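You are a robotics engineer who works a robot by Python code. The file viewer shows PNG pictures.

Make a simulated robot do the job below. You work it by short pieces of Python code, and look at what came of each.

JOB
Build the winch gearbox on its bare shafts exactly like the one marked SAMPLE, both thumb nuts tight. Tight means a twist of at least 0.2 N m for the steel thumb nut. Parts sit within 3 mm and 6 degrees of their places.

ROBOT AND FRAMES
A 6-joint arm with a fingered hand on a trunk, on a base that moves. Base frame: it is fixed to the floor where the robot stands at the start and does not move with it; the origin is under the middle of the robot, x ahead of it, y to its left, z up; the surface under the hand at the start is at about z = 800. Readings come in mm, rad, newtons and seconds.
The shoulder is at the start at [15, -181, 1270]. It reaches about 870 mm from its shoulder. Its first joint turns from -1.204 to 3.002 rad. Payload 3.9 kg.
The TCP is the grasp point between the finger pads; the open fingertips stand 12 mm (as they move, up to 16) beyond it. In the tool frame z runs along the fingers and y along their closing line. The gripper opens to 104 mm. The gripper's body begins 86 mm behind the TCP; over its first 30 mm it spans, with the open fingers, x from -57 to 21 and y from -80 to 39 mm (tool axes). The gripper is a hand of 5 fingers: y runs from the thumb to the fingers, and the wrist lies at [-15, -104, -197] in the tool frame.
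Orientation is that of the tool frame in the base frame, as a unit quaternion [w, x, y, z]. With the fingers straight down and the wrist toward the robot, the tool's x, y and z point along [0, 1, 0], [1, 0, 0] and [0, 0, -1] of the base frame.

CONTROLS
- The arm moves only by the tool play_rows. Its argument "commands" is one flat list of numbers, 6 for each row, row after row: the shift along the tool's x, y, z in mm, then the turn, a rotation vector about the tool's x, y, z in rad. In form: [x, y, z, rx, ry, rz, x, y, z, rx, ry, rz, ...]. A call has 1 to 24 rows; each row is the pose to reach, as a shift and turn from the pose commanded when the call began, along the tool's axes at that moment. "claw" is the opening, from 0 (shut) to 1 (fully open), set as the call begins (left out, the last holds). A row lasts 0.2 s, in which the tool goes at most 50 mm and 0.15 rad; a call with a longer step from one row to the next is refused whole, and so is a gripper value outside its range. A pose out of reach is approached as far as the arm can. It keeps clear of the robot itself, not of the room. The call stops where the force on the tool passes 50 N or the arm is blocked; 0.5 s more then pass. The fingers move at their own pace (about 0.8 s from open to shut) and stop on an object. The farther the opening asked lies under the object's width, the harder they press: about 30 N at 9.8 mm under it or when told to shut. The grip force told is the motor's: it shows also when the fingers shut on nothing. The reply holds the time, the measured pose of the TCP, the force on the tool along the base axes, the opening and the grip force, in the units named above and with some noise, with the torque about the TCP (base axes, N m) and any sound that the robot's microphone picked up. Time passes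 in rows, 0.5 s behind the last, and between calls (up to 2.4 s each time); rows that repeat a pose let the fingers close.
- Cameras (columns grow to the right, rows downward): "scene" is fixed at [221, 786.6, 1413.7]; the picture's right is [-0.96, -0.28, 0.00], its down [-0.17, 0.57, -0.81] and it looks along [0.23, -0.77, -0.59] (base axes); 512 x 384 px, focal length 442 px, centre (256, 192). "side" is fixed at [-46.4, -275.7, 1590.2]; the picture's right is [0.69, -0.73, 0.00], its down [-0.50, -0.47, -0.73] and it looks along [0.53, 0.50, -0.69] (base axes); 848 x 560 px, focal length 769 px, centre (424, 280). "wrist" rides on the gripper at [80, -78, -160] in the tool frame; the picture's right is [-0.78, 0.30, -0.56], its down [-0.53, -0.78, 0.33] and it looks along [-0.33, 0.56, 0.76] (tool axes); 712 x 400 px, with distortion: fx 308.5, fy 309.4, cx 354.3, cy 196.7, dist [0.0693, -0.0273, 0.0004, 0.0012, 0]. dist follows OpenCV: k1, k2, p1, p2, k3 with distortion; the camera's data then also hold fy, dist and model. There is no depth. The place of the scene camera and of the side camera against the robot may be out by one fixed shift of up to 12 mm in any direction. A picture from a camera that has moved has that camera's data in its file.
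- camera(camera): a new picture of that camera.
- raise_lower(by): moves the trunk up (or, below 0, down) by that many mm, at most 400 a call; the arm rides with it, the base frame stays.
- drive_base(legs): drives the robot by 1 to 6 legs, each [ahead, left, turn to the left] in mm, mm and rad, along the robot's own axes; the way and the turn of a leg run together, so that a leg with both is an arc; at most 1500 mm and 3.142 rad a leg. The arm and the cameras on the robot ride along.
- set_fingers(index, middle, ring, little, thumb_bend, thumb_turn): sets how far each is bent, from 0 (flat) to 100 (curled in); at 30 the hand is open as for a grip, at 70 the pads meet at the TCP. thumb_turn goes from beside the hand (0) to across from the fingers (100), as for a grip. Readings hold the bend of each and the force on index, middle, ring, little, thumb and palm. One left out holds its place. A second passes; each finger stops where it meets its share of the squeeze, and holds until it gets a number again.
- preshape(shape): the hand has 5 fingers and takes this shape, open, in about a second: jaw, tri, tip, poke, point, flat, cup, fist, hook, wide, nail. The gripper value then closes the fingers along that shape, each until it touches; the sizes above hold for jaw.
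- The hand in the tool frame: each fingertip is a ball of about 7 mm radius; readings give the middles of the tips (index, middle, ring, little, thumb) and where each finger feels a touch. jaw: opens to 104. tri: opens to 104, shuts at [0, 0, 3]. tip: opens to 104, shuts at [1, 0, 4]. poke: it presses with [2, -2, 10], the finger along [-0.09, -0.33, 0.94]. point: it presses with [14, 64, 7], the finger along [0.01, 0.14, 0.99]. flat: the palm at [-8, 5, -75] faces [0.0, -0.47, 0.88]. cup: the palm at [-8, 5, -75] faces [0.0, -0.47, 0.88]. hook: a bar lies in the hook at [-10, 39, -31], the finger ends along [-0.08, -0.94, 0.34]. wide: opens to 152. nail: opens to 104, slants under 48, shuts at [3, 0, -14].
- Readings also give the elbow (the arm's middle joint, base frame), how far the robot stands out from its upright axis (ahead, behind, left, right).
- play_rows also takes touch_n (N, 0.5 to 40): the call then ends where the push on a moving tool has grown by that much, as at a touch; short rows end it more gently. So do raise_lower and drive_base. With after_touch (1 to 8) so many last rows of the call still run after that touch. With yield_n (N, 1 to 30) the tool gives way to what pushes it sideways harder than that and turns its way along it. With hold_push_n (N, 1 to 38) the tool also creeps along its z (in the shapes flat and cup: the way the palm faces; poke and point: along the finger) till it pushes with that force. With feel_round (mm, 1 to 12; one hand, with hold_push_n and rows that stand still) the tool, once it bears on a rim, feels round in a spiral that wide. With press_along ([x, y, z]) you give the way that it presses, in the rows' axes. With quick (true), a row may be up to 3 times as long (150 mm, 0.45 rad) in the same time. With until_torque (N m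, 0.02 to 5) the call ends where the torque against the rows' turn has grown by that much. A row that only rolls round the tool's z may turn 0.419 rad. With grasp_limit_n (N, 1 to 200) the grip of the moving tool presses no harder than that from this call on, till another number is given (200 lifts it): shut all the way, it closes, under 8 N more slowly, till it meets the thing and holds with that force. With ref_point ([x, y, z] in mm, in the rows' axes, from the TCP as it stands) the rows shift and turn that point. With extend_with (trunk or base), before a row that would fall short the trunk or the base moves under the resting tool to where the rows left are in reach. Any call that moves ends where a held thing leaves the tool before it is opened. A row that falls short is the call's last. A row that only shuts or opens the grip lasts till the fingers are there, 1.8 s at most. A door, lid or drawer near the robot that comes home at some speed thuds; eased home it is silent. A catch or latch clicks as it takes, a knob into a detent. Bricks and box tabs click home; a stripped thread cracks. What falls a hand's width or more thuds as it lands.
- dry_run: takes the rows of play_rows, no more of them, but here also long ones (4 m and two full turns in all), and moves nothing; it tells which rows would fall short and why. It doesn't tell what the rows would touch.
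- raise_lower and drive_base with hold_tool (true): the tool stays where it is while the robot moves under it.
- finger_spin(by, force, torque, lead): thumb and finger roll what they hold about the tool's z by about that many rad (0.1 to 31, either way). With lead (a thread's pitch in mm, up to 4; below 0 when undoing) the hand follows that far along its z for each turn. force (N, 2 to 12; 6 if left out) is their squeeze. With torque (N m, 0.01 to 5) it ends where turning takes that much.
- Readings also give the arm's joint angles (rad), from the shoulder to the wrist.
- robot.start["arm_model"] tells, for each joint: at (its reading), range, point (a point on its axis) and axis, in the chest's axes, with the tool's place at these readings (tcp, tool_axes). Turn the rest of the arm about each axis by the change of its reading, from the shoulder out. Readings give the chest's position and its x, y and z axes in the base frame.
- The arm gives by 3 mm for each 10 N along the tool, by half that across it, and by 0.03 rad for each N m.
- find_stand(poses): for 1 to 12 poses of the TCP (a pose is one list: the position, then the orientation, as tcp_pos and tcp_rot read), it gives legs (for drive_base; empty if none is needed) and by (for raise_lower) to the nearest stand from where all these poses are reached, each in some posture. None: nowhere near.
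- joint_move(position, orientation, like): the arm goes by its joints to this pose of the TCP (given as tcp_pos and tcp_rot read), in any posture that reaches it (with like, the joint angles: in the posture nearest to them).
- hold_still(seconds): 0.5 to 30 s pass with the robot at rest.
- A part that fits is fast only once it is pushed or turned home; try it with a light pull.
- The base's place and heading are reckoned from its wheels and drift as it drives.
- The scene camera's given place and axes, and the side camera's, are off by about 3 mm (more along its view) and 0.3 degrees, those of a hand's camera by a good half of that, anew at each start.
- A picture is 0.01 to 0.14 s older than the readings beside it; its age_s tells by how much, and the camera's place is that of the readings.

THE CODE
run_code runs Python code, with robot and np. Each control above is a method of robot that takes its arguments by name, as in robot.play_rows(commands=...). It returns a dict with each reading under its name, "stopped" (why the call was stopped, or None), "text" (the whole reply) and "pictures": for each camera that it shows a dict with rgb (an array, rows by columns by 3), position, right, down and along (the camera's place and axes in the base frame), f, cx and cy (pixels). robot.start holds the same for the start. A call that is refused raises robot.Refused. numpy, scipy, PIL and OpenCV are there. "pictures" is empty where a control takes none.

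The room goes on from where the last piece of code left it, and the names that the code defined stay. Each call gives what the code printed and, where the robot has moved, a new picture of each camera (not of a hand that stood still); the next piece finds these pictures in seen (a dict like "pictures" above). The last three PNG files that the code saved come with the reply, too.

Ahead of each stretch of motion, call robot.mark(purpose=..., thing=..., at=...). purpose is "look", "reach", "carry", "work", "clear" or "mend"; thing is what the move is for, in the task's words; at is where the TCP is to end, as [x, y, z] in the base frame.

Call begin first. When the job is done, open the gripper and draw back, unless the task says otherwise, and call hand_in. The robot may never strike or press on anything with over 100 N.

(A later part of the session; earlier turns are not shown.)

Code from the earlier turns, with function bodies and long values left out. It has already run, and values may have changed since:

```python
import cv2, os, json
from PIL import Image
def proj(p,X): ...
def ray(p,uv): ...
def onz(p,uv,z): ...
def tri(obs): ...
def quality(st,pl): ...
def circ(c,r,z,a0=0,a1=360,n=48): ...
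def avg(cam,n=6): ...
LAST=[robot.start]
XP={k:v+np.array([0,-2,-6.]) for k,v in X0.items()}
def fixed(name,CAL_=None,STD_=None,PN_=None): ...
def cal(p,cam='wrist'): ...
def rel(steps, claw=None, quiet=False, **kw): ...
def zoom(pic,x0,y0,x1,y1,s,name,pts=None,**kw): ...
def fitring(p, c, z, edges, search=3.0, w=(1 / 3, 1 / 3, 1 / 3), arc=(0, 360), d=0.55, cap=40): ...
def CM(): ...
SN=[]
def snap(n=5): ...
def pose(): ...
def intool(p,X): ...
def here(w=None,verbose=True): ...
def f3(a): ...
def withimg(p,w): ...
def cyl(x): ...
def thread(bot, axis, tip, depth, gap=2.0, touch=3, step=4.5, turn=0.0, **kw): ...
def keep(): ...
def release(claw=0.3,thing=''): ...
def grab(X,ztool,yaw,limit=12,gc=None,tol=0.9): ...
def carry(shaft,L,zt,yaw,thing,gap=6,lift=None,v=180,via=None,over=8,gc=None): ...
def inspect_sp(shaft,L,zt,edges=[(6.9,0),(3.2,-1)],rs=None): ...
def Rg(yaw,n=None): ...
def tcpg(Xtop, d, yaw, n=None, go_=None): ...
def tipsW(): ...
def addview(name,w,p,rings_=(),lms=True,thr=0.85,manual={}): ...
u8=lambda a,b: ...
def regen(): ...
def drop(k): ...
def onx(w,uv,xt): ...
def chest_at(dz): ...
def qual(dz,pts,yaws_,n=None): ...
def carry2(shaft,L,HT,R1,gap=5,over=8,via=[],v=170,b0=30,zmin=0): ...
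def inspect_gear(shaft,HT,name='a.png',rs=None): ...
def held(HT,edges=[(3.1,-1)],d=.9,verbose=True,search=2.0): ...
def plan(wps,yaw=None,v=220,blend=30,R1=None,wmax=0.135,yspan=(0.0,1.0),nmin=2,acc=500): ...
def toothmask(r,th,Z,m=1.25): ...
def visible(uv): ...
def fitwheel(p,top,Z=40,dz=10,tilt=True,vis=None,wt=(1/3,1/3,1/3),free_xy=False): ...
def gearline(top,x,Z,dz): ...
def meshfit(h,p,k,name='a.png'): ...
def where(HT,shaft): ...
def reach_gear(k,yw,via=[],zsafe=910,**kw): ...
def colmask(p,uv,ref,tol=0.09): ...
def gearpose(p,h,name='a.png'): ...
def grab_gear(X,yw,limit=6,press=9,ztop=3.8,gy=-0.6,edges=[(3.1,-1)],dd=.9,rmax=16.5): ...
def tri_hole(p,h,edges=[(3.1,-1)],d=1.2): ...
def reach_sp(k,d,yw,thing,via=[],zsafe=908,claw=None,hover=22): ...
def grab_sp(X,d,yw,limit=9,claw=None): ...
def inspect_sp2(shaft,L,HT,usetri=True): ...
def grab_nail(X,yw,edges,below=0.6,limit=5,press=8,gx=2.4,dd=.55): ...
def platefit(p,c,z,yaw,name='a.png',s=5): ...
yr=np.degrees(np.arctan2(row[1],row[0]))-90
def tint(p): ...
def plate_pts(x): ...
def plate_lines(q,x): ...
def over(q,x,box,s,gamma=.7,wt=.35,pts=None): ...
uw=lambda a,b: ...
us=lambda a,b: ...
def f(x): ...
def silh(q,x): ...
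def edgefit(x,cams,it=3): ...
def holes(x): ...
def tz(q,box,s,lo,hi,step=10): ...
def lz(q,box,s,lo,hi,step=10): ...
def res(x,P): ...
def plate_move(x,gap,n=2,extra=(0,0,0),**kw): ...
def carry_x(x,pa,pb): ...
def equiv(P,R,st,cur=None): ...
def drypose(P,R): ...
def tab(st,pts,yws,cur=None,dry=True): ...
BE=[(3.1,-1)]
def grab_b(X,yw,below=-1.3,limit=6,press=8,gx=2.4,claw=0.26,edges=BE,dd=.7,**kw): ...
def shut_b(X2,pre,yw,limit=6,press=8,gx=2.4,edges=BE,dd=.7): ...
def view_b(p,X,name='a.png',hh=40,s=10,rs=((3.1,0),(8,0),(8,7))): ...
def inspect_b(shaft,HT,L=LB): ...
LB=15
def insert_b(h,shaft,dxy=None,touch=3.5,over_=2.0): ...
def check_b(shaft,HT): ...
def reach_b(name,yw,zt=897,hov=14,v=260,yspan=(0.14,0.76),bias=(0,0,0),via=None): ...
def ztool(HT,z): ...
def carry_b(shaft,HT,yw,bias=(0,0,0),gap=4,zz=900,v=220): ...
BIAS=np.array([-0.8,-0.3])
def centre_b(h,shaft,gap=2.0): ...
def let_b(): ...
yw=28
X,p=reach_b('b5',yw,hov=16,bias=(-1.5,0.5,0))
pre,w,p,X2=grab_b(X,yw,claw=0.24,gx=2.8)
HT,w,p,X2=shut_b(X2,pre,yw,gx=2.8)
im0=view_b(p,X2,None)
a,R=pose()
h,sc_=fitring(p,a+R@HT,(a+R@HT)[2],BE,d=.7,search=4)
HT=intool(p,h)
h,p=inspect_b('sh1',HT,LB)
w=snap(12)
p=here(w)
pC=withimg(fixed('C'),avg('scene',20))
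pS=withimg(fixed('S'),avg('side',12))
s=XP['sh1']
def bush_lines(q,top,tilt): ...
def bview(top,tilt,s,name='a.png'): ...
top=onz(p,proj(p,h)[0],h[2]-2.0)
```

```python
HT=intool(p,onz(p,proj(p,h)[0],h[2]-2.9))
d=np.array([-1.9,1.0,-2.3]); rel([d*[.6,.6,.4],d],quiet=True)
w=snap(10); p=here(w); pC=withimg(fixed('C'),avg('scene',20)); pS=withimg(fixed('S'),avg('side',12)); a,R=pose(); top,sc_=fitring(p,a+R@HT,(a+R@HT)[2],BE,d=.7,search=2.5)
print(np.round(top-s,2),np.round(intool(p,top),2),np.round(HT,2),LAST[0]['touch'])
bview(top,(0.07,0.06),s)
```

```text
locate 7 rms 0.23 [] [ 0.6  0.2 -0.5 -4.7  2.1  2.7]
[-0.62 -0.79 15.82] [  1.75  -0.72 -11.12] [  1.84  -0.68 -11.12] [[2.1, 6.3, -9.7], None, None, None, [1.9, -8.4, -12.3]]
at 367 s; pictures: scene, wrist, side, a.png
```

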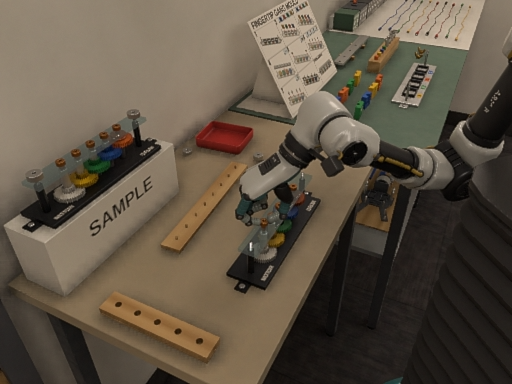

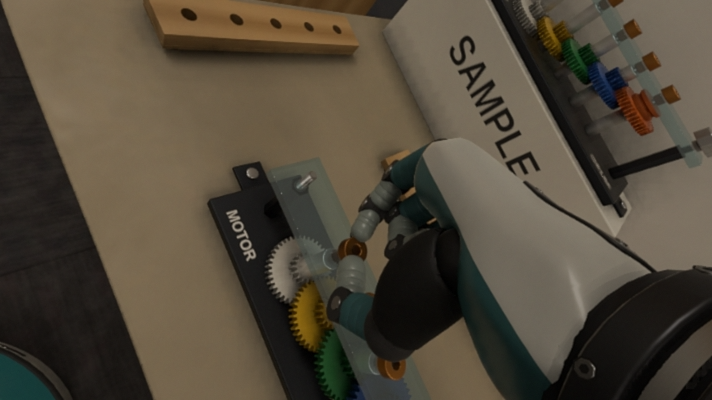

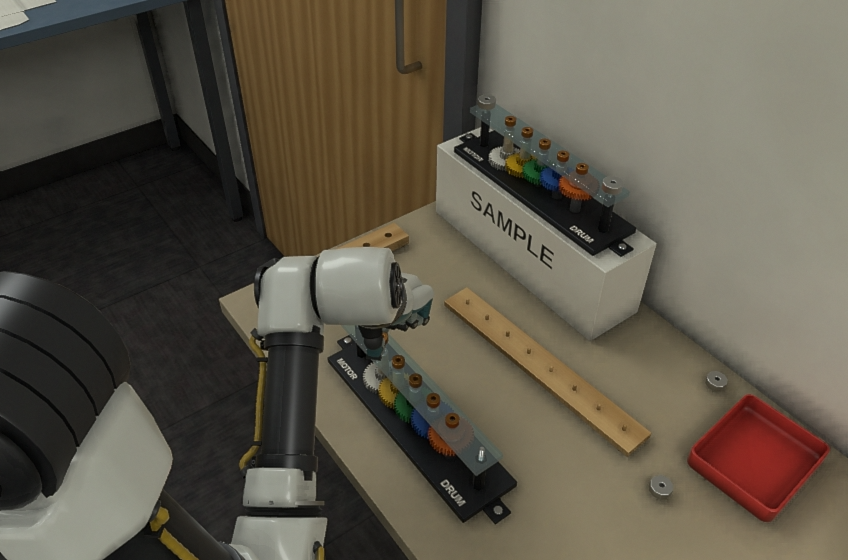

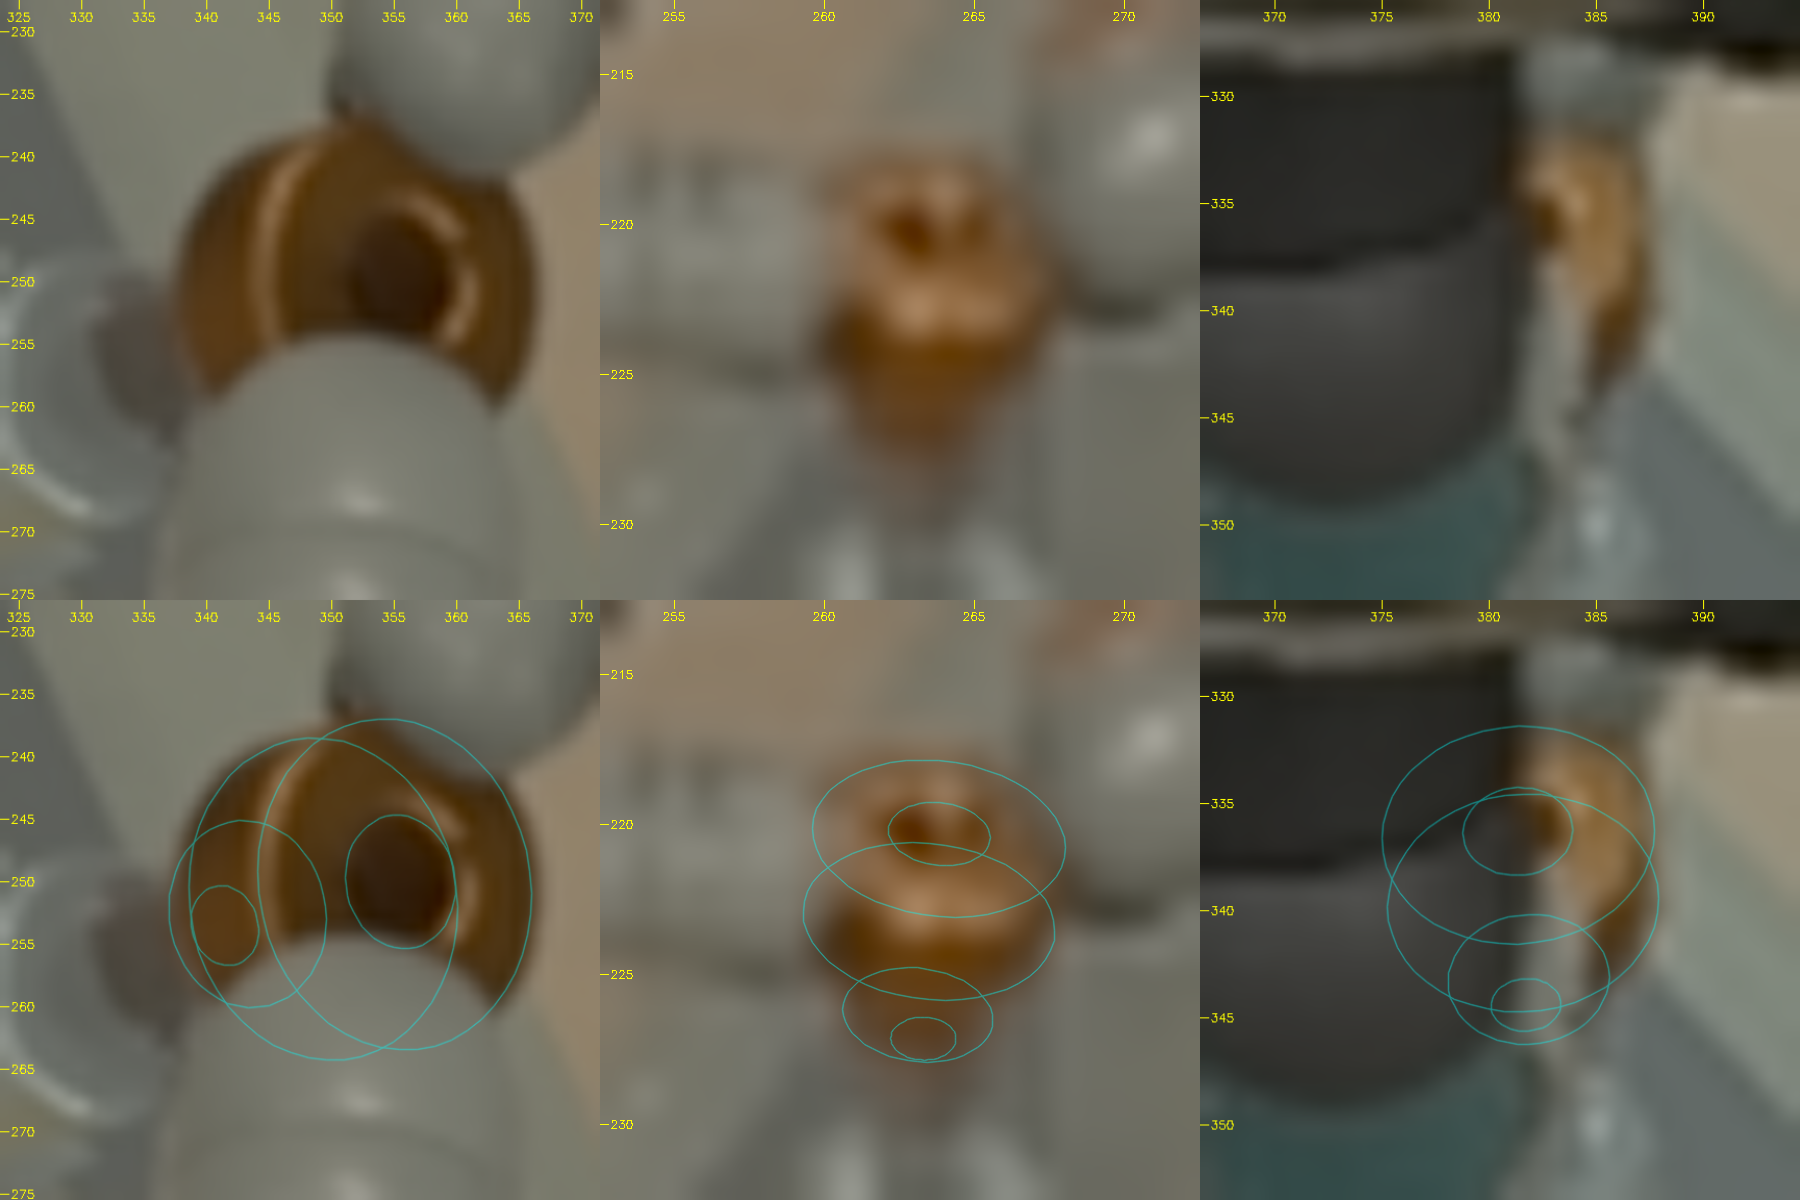

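```python
rel([[-0.3,0,-2],[-0.2,0.1,-4],[0.2,0.6,-6.5],[0.3,0.7,-9],[0.3,0.7,-11.5],[0.3,0.7,-13.5]],touch_n=4); print(LAST[0].get('touch'))
hz,p=check_b('sh1',HT)
```

```text
t 368.1 stop: None tcp [377.7 196.  868.2] yaw 28.2 tilt [-0.002  0.001] F [-1.5, -0.7, 2.1] w 10.1 gf 6.3 ff [5.9, 0.0, 0.1, 0.0, 7.4, 0.0]
[[2.5, 5.6, -11.1], None, None, None, [1.8, -8.5, -10.3]]
rigid top [ 1.1000e-01 -2.0000e-02  8.7995e+02] on-axis top [0.000e+00 1.000e-02 8.801e+02] 21 [4.5, 11.1, -14.5] [2.7, -14.4, -15.4]
at 368 s; pictures: scene, wrist, side, a.png
```

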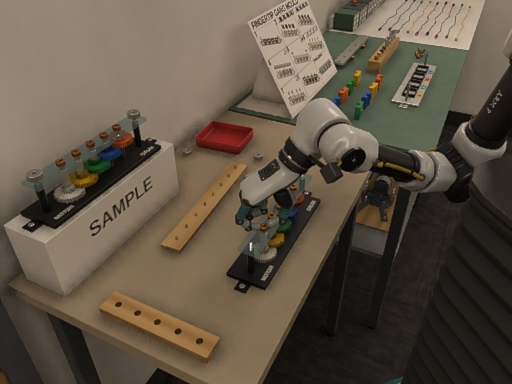

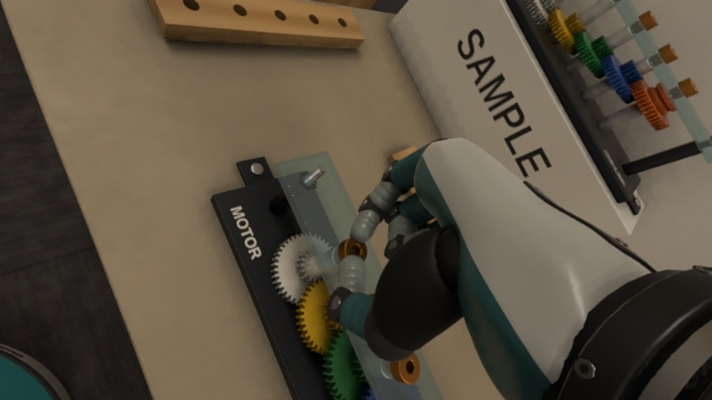

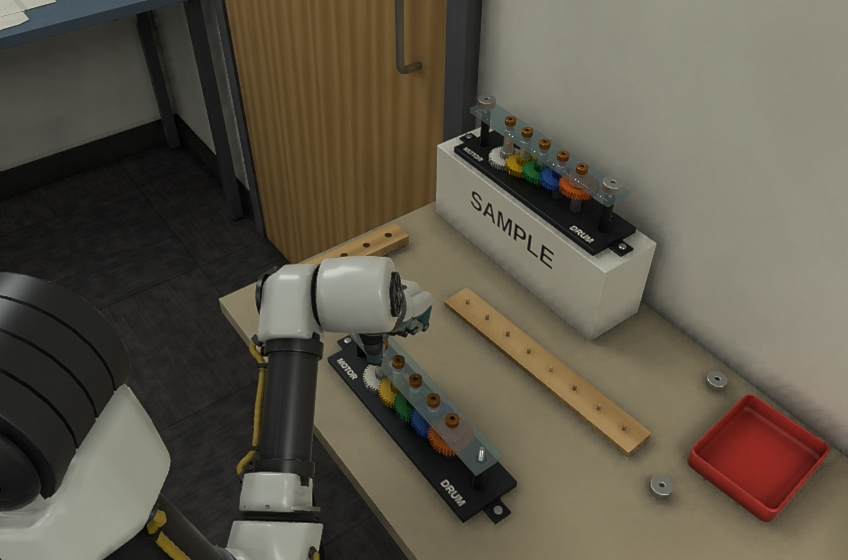

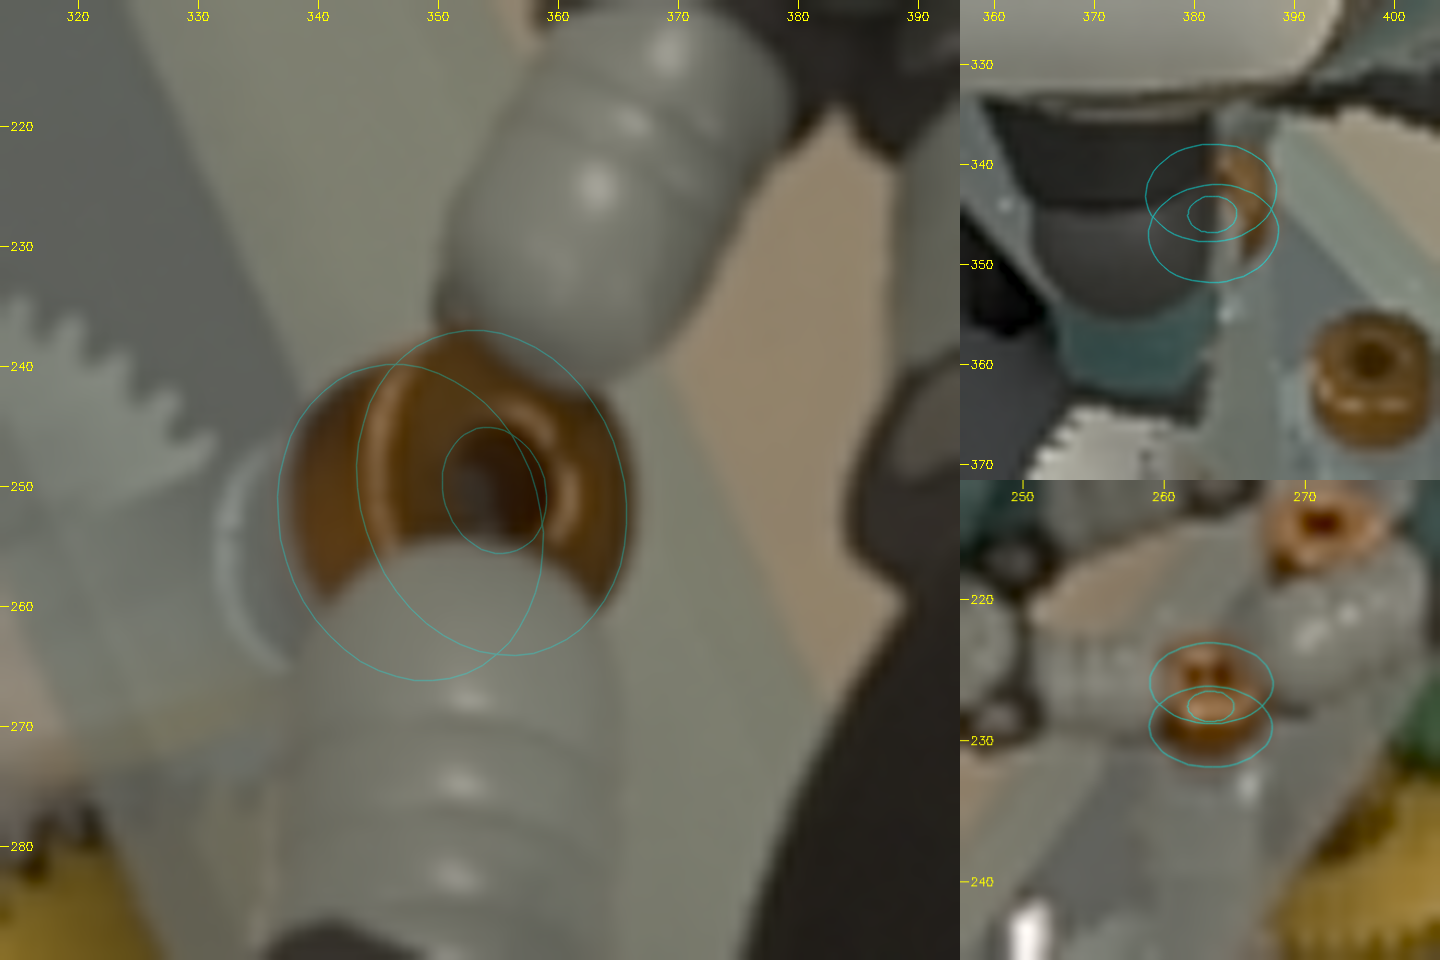

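```python
pC=withimg(fixed('C'),avg('scene',16)); pS=withimg(fixed('S'),avg('side',12))
Image.fromarray(zoom(pS,620,290,848,530,6,None,gamma=.8,step=20)).save('a.png')
Image.fromarray(zoom(pC,160,100,290,190,10,None,gamma=.8)).save('b.png')
Image.fromarray(np.hstack([zoom(pC,220,160,310,250,10,None,gamma=.8),zoom(pS,350,260,450,360,9,None,gamma=.8)])).save('c.png')
print(XP['nutA'],XP['nutB'],proj(pS,XP['nutA']),proj(pC,XP['nutA']))
```

```text
[ 668.33665166 -114.15106025  814.29624118] [ 483.03320977 -143.05704429  814.30773002] [[716.88278114 378.20846267]] [[186.93492413 149.54133329]]
at 368 s; pictures: a.png, b.png, c.png
```

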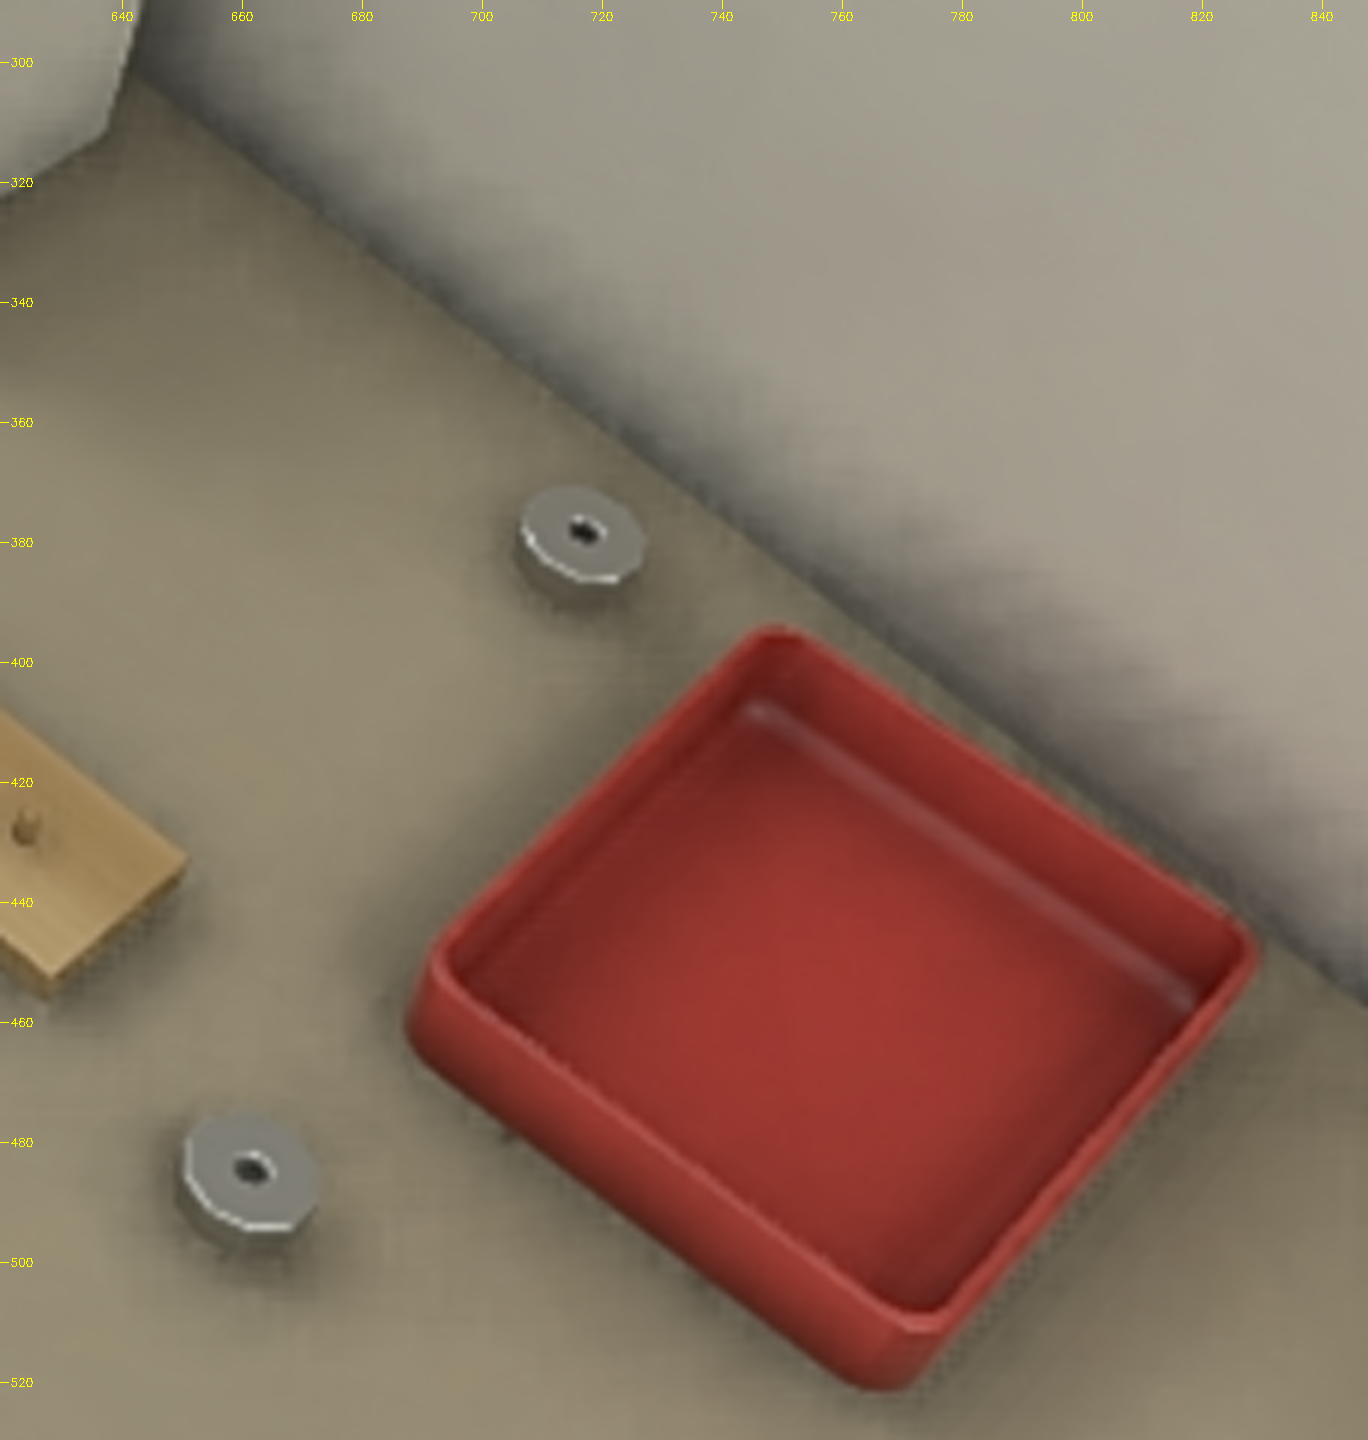

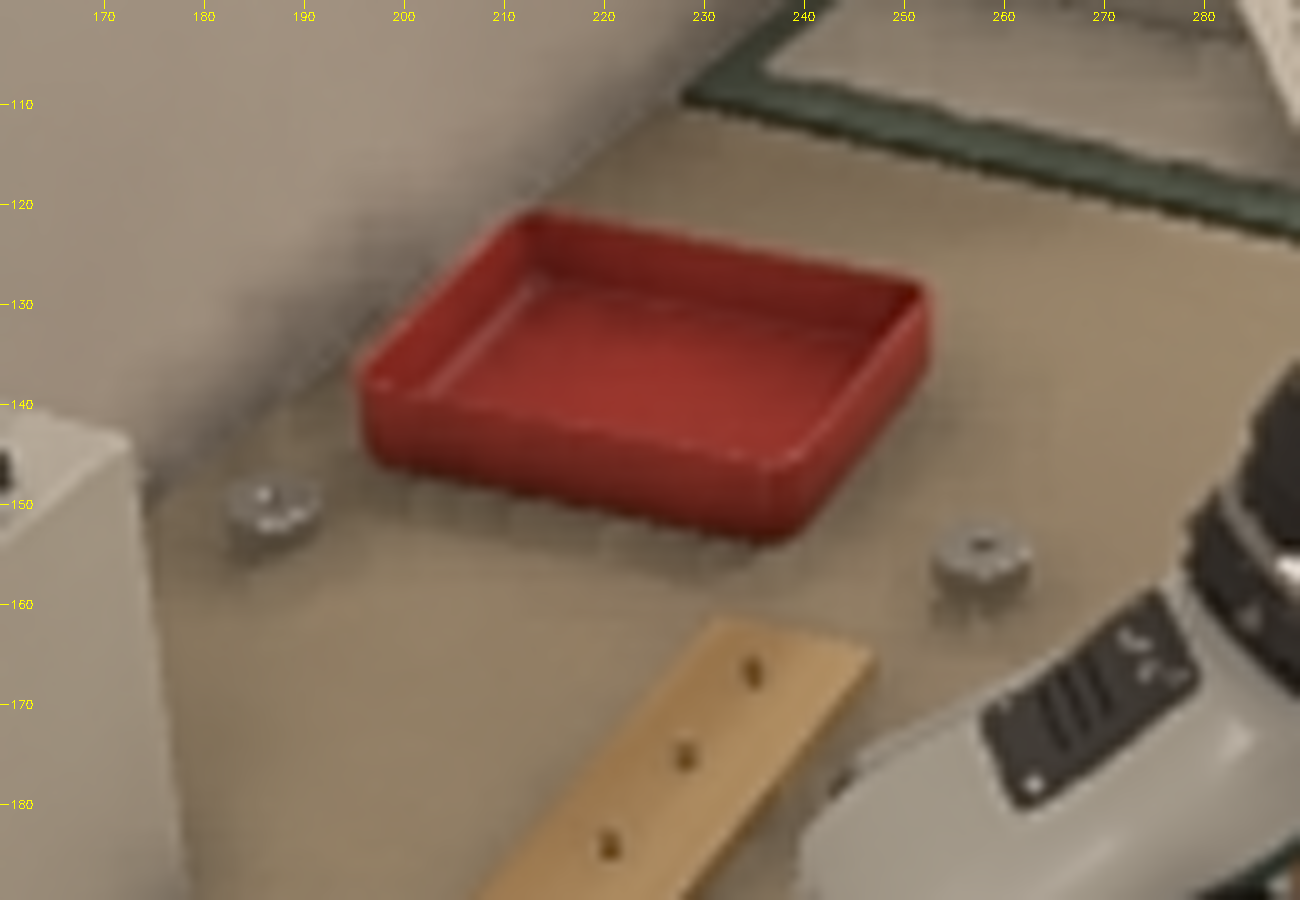

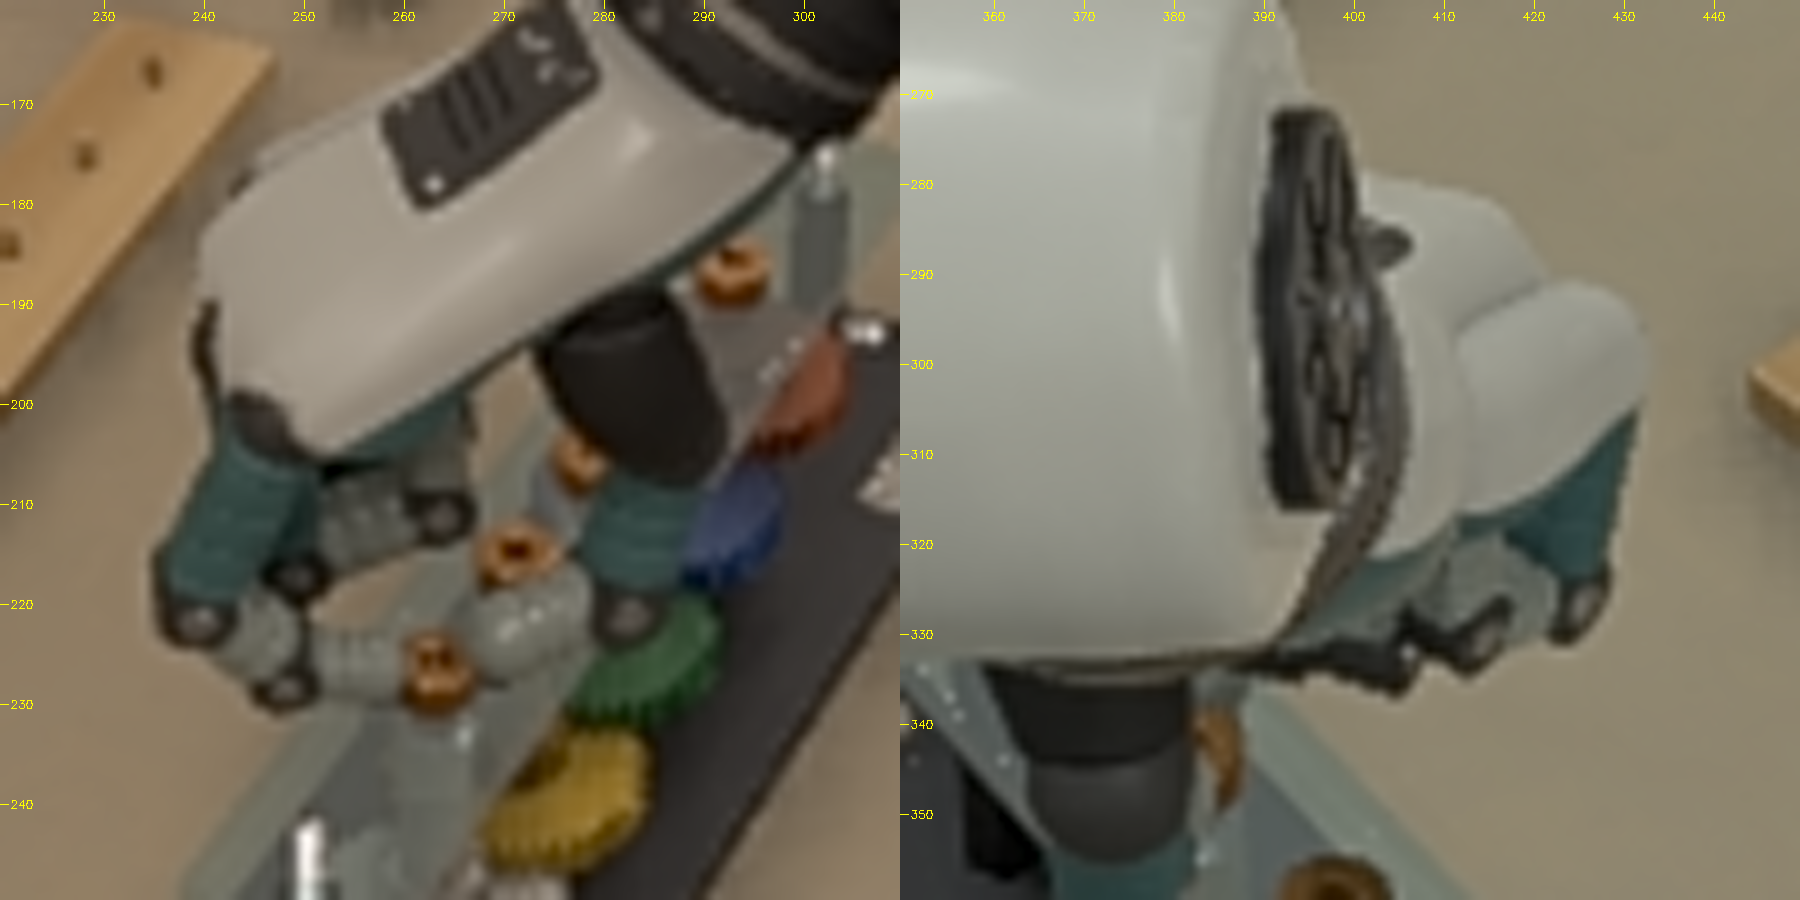

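```python
n_w=np.array([np.cos(np.radians(yr)),np.sin(np.radians(yr)),0])
for uv in ((642,302),(700,346.5),(760,391.5),(848,457)):
    X=onz(pS,uv,800.2); print(np.round(X,1),'from nut %.1f'%((X-XP['nutA'])@n_w))
for uv in ((228,111),(214,119),(195,135),(175,151)):
    X=onz(pC,uv,800.2); print('scene',np.round(X,1),'from nut %.1f'%((X-XP['nutA'])@n_w))
for uv in ((749,394),(692,449),(829,448),(772,510)):
    print('tray',[np.round(onz(pS,uv,z),0) for z in (825,830)])
print('tray tri',tri([(pS,np.array([749.,394.5])),(pC,np.array([195.7,136.5]))]),tri([(pS,np.array([692.,449])),(pC,np.array([238.5,145.8]))]))
cand=[i for i,q in enumerate(SN) if q['read']['tcp_pos'][1]>380 and q['read']['clock']>280]; print(cand,[np.round(SN[i]['read']['tcp_pos']) for i in cand])
qa=cal(SN[cand[-1]]); Image.fromarray(zoom(qa,200,0,712,260,3,None,gamma=.6,step=20)).save('a.png')
Image.fromarray(zoom(pS,400,0,520,220,5,None,gamma=.7,step=20)).save('b.png')
```

```text
[736.1  34.8 800.2] from nut 39.5
[716.3 -68.1 800.2] from nut 38.7
[ 699.5 -162.3  800.2] from nut 39.4
[ 678.5 -283.3  800.2] from nut 40.9
scene [ 648.7 -386.1  800.2] from nut 30.3
scene [ 671.5 -323.3  800.2] from nut 41.3
scene [ 688.7 -215.9  800.2] from nut 38.6
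scene [ 706.4 -119.9  800.2] from nut 38.5
tray [array([ 663., -158.,  825.]), array([ 658., -158.,  830.])]
tray [array([ 542., -146.,  825.]), array([ 538., -147.,  830.])]
tray [array([ 653., -262.,  825.]), array([ 648., -262.,  830.])]
tray [array([ 531., -249.,  825.]), array([ 527., -249.,  830.])]
tray tri (array([ 659.52962305, -158.50853538,  829.56550216]), [array([ 0.7, -0.8]), array([0.4, 0.4])]) (array([ 537.58993503, -146.99622018,  828.93328581]), [array([-0.4,  0.6]), array([-0.2, -0.2])])
[103, 104, 105, 106, 114, 115, 116, 120, 121, 122, 125, 126, 127, 133, 134, 135, 136] [array([419., 419., 825.]), array([420., 419., 813.]), array([422., 420., 811.]), array([419., 419., 841.]), array([463., 412., 826.]), array([460., 411., 811.]), array([461., 411., 810.]), array([501., 405., 822.]), array([500., 404., 812.]), array([501., 403., 810.]), array([542., 395., 830.]), array([538., 395., 811.]), array([537., 394., 811.]), array([575., 390., 824.]), array([579., 386., 811.]), array([578., 388., 811.]), array([577., 390., 833.])]
at 368 s; pictures: a.png, b.png
```

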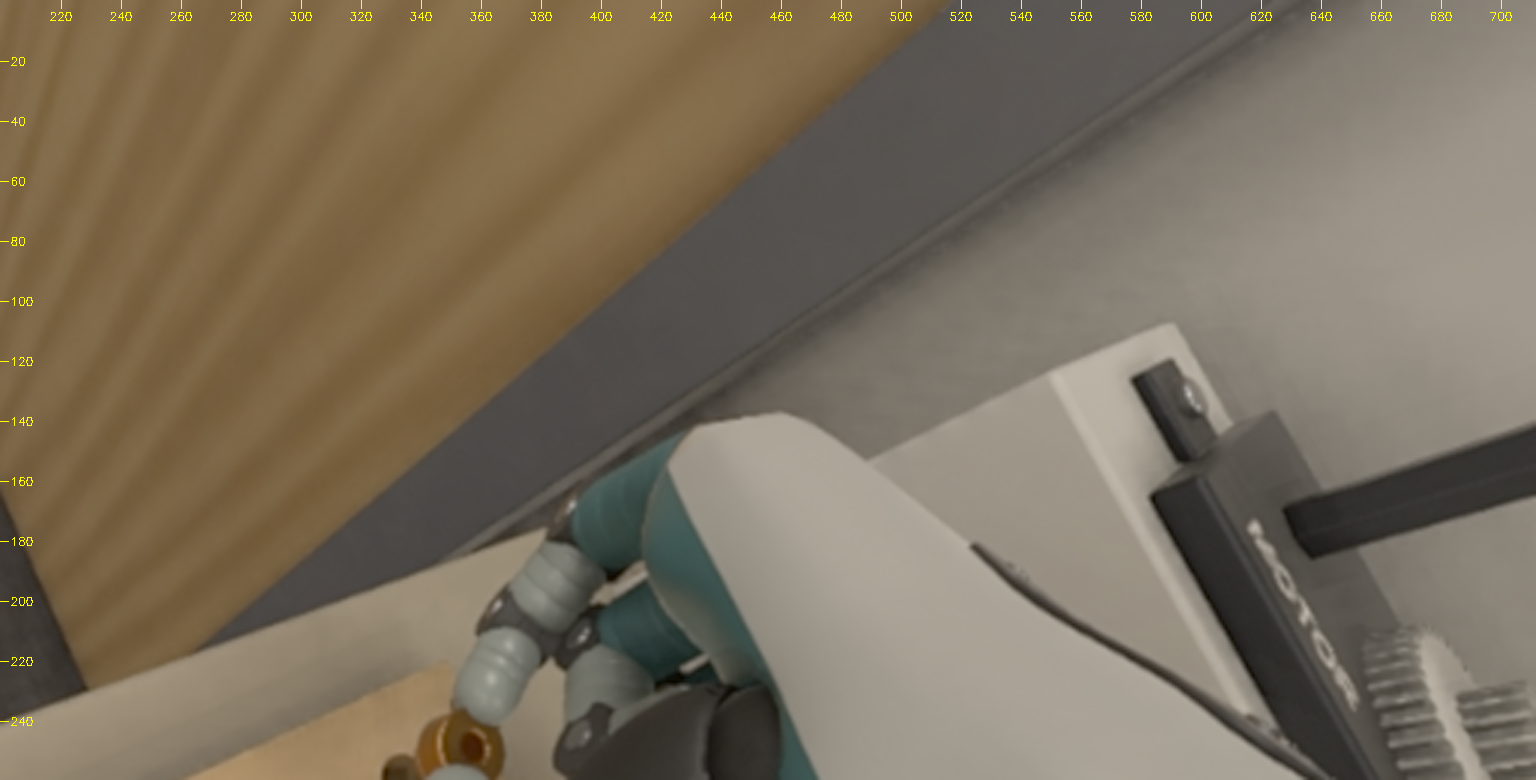

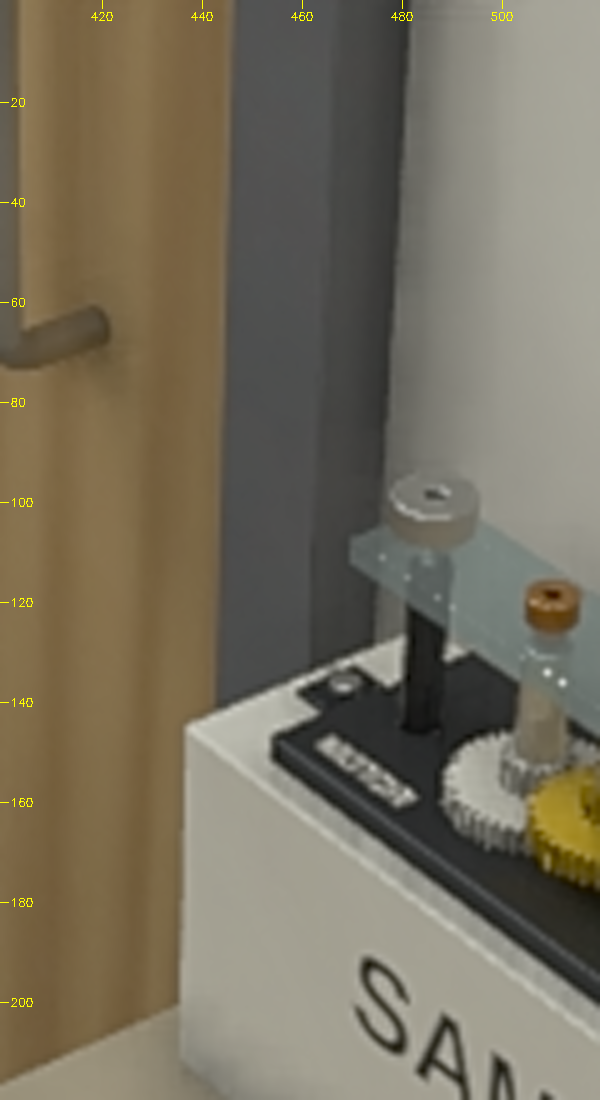

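```python
def vline(obs):
    A=[];b=[]
    for q,uv in obs:
        d=ray(q,np.array(uv,float))[:2]; d/=np.linalg.norm(d); n=np.array([-d[1],d[0]]); A.append(n); b.append(n@np.array(q['position'])[:2])
    return np.linalg.lstsq(np.array(A),np.array(b),rcond=None)[0]
for nm,o in (('frame-wall',[(pS,(481.2,5)),(pS,(474.5,120)),(qa,(633,2)),(qa,(440,128.5))]),('frame front',[(pS,(466,10)),(pS,(461.5,125)),(qa,(621,2)),(qa,(420,135))]),('frame-door',[(pS,(446.5,5)),(pS,(443,135)),(qa,(513,2)),(qa,(270,210))])):
    v=vline(o); print(nm,np.round(v,1),'from nut %.1f'%((v-XP['nutA'][:2])@n_w[:2]))
# knuckle extents now
a,R=pose(); w=snap(4); p=here(w,verbose=False); a,R=pose()
for nm,o in (('index PIP',[(pC,(239.3,221.3)),(p,(389,171))]),('index DIP',[(pC,(248,228.3)),(p,(365,204))]),('index MCP',[(pC,(245,202)),(p,(430,150))])):
    X,e=tri([(q,np.array(uv,float)) for q,uv in o]); print(nm,np.round((X-a)@R,1),e)
for uv in ((234.7,218),(238.7,194),(239.5,184)):
    d=ray(pC,np.array(uv)); o=(np.array(pC['position'])-a)@R; d=d@R
    print(uv,[np.round(o+d*(x_-o[0])/d[0],1) for x_ in (6,-11,-28)])
```

```text
frame-wall [814.4 423.7] from nut 45.5
frame front [787.5 429.4] from nut 18.1
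frame-door [801.4 480.8] from nut 22.4
index PIP [  9.3  44.4 -34.8] [array([0.1, 0.2]), array([ 0.7, -0.1])]
index DIP [  7.3  28.6 -14.3] [array([0.1, 0.1]), array([ 0.3, -0.1])]
index MCP [ 12.6  33.4 -76.1] [array([0.5, 1.3]), array([ 5.2, -0.6])]
(234.7, 218) [array([  6. ,  52.1, -41.5]), array([-11. ,  49.6, -27.4]), array([-28. ,  47.1, -13.3])]
(238.7, 194) [array([  6. ,  43.6, -92.8]), array([-11. ,  40.9, -80.1]), array([-28. ,  38.2, -67.5])]
(239.5, 184) [array([   6. ,   41.7, -113.3]), array([ -11. ,   39. , -101.2]), array([-28. ,  36.2, -89.1])]
at 368 s; pictures: none, as the robot has not moved
```

```python
yg=np.arange(-70,101,10)
SITES={'nutA':[(643,-110,813),(650,-111,900)],'nutB':[(483,-143,813),(483,-143,900)],'postM':[(386.5,250,882),(386.5,250,915)],'postD':[(341.8,8.6,882),(341.8,8.6,915)]}
def qtab(st):
    out={}
    pl=[(P,y) for k in SITES for P in SITES[k] for y in yg]
    e,mg,ji,sv,dt,Q=quality(st,pl); s_=np.where(e>2,-0.2-np.minimum(e,100)/300,np.minimum(mg,(sv-0.03)*2.5)).reshape(len(SITES),2,len(yg)).min(1)
    return dict(zip(SITES,s_))
def sscore(q):
    A=q['nutA'][(yg>=-30)&(yg<=10)].max(); B=q['nutB'].max()
    f=lambda v:max(min(v[i:i+4]) for i in range(len(v)-3))
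    return A,B,f(np.where(q['postM']<0.0,q['postM'],q['postM'])),f(q['postD'])
import time; t0=time.time(); RES=[]
for x in (-160,-130,-100,-70):
  for y in (30,70,110,150,190):
    for h_ in (0.2,0.4,0.57,0.75):
      for dz in (20,75):
        st=(x,y,h_,dz); sc=sscore(qtab(st)); RES.append((min(sc),st,np.round(sc,2)))
        if time.time()-t0>100: break
RES.sort(key=lambda r:-r[0]); print(time.time()-t0,len(RES))
for r in RES[:15]: print(r[1],r[2])
```

```text
4.18576717376709 160
(-130, 30, 0.75, 75) [0.32 0.62 0.43 0.34]
(-100, 110, 0.57, 75) [0.35 0.7  0.31 0.3 ]
(-100, 30, 0.75, 75) [0.59 0.51 0.37 0.29]
(-130, 70, 0.75, 75) [0.29 0.48 0.47 0.28]
(-70, 110, 0.57, 75) [0.61 0.57 0.27 0.28]
(-100, 150, 0.57, 75) [0.26 0.6  0.39 0.26]
(-100, 70, 0.75, 75) [0.56 0.46 0.42 0.26]
(-130, 70, 0.57, 20) [0.4  0.62 0.24 0.25]
(-70, 150, 0.57, 75) [0.56 0.54 0.32 0.23]
(-100, 70, 0.57, 75) [0.39 0.69 0.23 0.31]
(-70, 30, 0.75, 75) [0.75 0.45 0.29 0.23]
(-70, 190, 0.4, 75) [0.24 0.76 0.23 0.28]
(-160, 30, 0.75, 20) [0.32 0.43 0.41 0.23]
(-130, 110, 0.75, 75) [0.22 0.46 0.54 0.25]
(-100, 110, 0.75, 75) [0.51 0.33 0.52 0.21]
at 368 s; pictures: none, as the robot has not moved
```

```python
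ST0=np.array([-126.6,209.9,0.571,-7.])
PN_={'nutA':(643,-110,813),'nutAhi':(655,-111,900),'nutB':(483,-143,813),'postM':(386.5,250,882),'postMhi':(386.5,250,915),'postD':(341.8,8.6,882),'postDhi':(341.8,8.6,915)}
for st in ((-100,110,0.57,75),(-100,70,0.75,75),(-130,30,0.75,75),(-100,90,0.66,75)):
    tab(np.array(st),PN_,[-55,-40,-25,-10,5,20,35,50,65,80,95])
```

```text
stand [-100.    110.      0.57   75.  ]
            -55    -40    -25    -10      5     20     35     50     65     80     95
nutA     -0.26   0.06   0.29   0.35   0.29   0.01  -0.29  -0.43  -0.53  -0.53  -0.53 
nutAhi    0.36   0.53   0.61   0.64   0.60   0.49   0.29  -0.28  -0.42  -0.53  -0.53 
nutB      0.65   0.81   0.97   0.90   0.79   0.65   0.60   0.64   0.61   0.51   0.32 
postM    -0.00B -0.02B -0.02B -0.01B  0.02B  0.07B  0.14B  0.23B  0.31   0.38   0.43 
postMhi  -0.02B -0.04B -0.05B -0.04B -0.01B  0.04B  0.12B  0.21B  0.31   0.38   0.35 
postD     0.31B  0.38B  0.44   0.40   0.35   0.33   0.33   0.35   0.38   0.43   0.51 
postDhi   0.23B  0.37B  0.37   0.30   0.25   0.23   0.24   0.25   0.15   0.19   0.34 
stand [-100.     70.      0.75   75.  ]
            -55    -40    -25    -10      5     20     35     50     65     80     95
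nutA      0.22   0.43   0.53   0.56   0.51   0.40   0.02  -0.30  -0.44  -0.53  -0.53 
nutAhi    0.55   0.65   0.69   0.68   0.63   0.55   0.47   0.30  -0.29  -0.43  -0.53 
nutB      0.58   0.76   0.73   0.63   0.55   0.36   0.27   0.28   0.45   0.52   0.48 
postM     0.11B  0.10B  0.09B  0.11B  0.14B  0.19B  0.26B  0.35   0.44   0.52   0.53 
postMhi   0.10B  0.08B  0.07B  0.08B  0.11B  0.17B  0.25B  0.34   0.44   0.53   0.45 
postD     0.19B  0.35   0.42   0.36   0.32   0.30   0.31   0.25   0.11   0.03   0.09 
postDhi   0.10   0.26   0.32   0.26   0.21   0.20   0.11  -0.25  -0.28  -0.33  -0.34 
stand [-130.     30.      0.75   75.  ]
            -55    -40    -25    -10      5     20     35     50     65     80     95
nutA     -0.30  -0.22   0.21   0.32   0.30   0.07  -0.27  -0.39  -0.53  -0.53  -0.53 
nutAhi    0.23   0.46   0.57   0.60   0.58   0.50   0.35  -0.23  -0.38  -0.53  -0.53 
nutB      0.56   0.72   0.90   0.85   0.78   0.61   0.51   0.52   0.61   0.55   0.43 
postM     0.13B  0.12B  0.12B  0.13B  0.15B  0.20B  0.26B  0.33   0.41   0.47   0.52 
postMhi   0.12B  0.11B  0.10B  0.11B  0.14B  0.18B  0.25   0.33   0.41   0.48   0.48 
postD     0.20B  0.35   0.45   0.47   0.42   0.38   0.37   0.38   0.40   0.45   0.51 
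postDhi   0.11B  0.26   0.39   0.38   0.32   0.28   0.27   0.29   0.24   0.21   0.31 
stand [-100.     90.      0.66   75.  ]
            -55    -40    -25    -10      5     20     35     50     65     80     95
nutA     -0.21   0.31   0.44   0.48   0.44   0.30  -0.22  -0.35  -0.51  -0.53  -0.53 
nutAhi    0.48   0.61   0.67   0.68   0.64   0.56   0.42   0.11  -0.35  -0.51  -0.53 
nutB      0.61   0.78   0.85   0.77   0.67   0.51   0.45   0.51   0.59   0.54   0.44 
postM     0.05B  0.04B  0.04B  0.05B  0.08B  0.13B  0.20B  0.29B  0.37   0.45   0.48 
postMhi   0.04B  0.02B  0.01B  0.02B  0.05B  0.10B  0.18B  0.28B  0.37   0.45   0.40 
postD     0.25B  0.41   0.44   0.38   0.33   0.31   0.31   0.33   0.31   0.30   0.38 
postDhi   0.17B  0.31   0.34   0.28   0.23   0.21   0.23  -0.00  -0.24  -0.31  -0.21
at 368 s; pictures: scene, wrist, side
```

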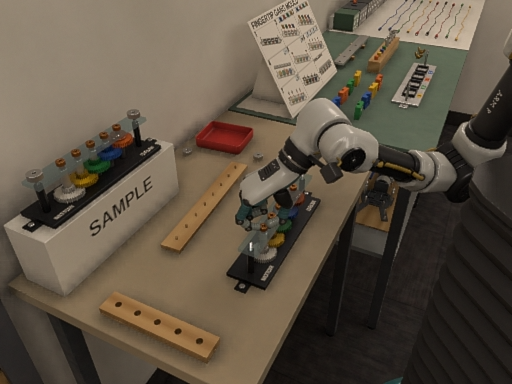

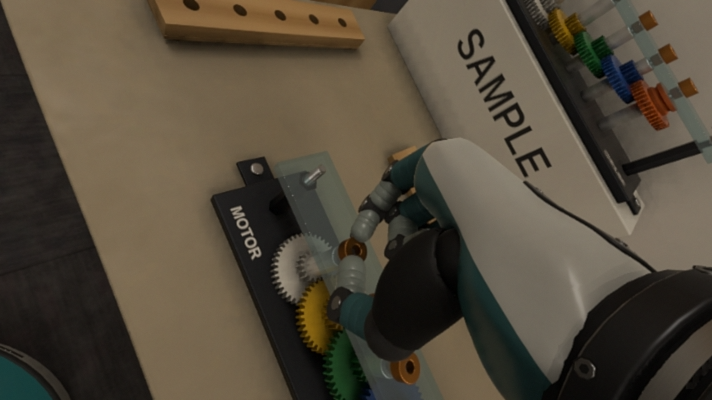

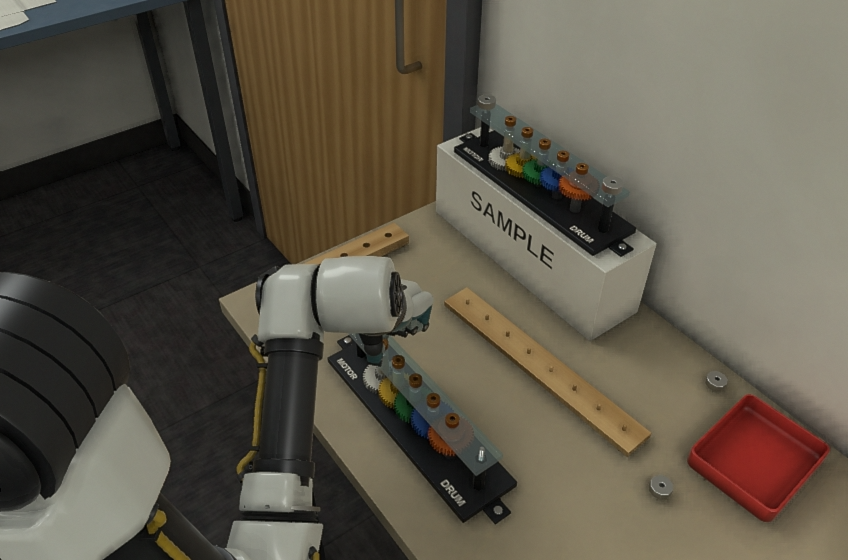

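```python
for st in ((-115,40,0.78,75),(-110,50,0.75,70)):
    tab(np.array(st),PN_,[-40,-25,-10,5,20,35,50,65,80,95])
```

```text
stand [-115.     40.      0.78   75.  ]
            -40    -25    -10      5     20     35     50     65     80     95
nutA      0.30   0.44   0.49   0.46   0.35   0.11  -0.32  -0.46  -0.53  -0.53 
nutAhi    0.59   0.66   0.67   0.63   0.55   0.45  -0.03  -0.31  -0.46  -0.53 
nutB      0.72   0.81   0.71   0.64   0.46   0.36   0.36   0.51   0.55   0.49 
postM     0.13B  0.12B  0.13B  0.16B  0.21B  0.27B  0.35   0.44   0.51   0.56 
postMhi   0.11B  0.11B  0.12B  0.14B  0.19B  0.26B  0.35   0.44   0.52   0.48 
postD     0.33   0.48   0.41   0.36   0.33   0.33   0.34   0.32   0.28   0.33 
postDhi   0.24   0.38   0.32   0.26   0.23   0.24   0.07  -0.22  -0.26  -0.28 
stand [-110.     50.      0.75   70.  ]
            -40    -25    -10      5     20     35     50     65     80     95
nutA      0.36   0.48   0.53   0.50   0.39   0.06  -0.30  -0.45  -0.53  -0.53 
nutAhi    0.62   0.68   0.69   0.64   0.57   0.47   0.28  -0.30  -0.45  -0.53 
nutB      0.72   0.81   0.71   0.64   0.46   0.36   0.38   0.52   0.55   0.50 
postM     0.10B  0.09B  0.10B  0.13B  0.18B  0.24B  0.33   0.41   0.49   0.53 
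postMhi   0.08B  0.07B  0.08B  0.11B  0.16B  0.23B  0.32   0.41   0.49   0.45 
postD     0.34   0.46   0.39   0.34   0.31   0.31   0.32   0.29   0.25   0.31 
postDhi   0.25   0.37   0.29   0.24   0.21   0.22   0.01  -0.23  -0.25  -0.27
at 368 s; pictures: scene, wrist, side
```

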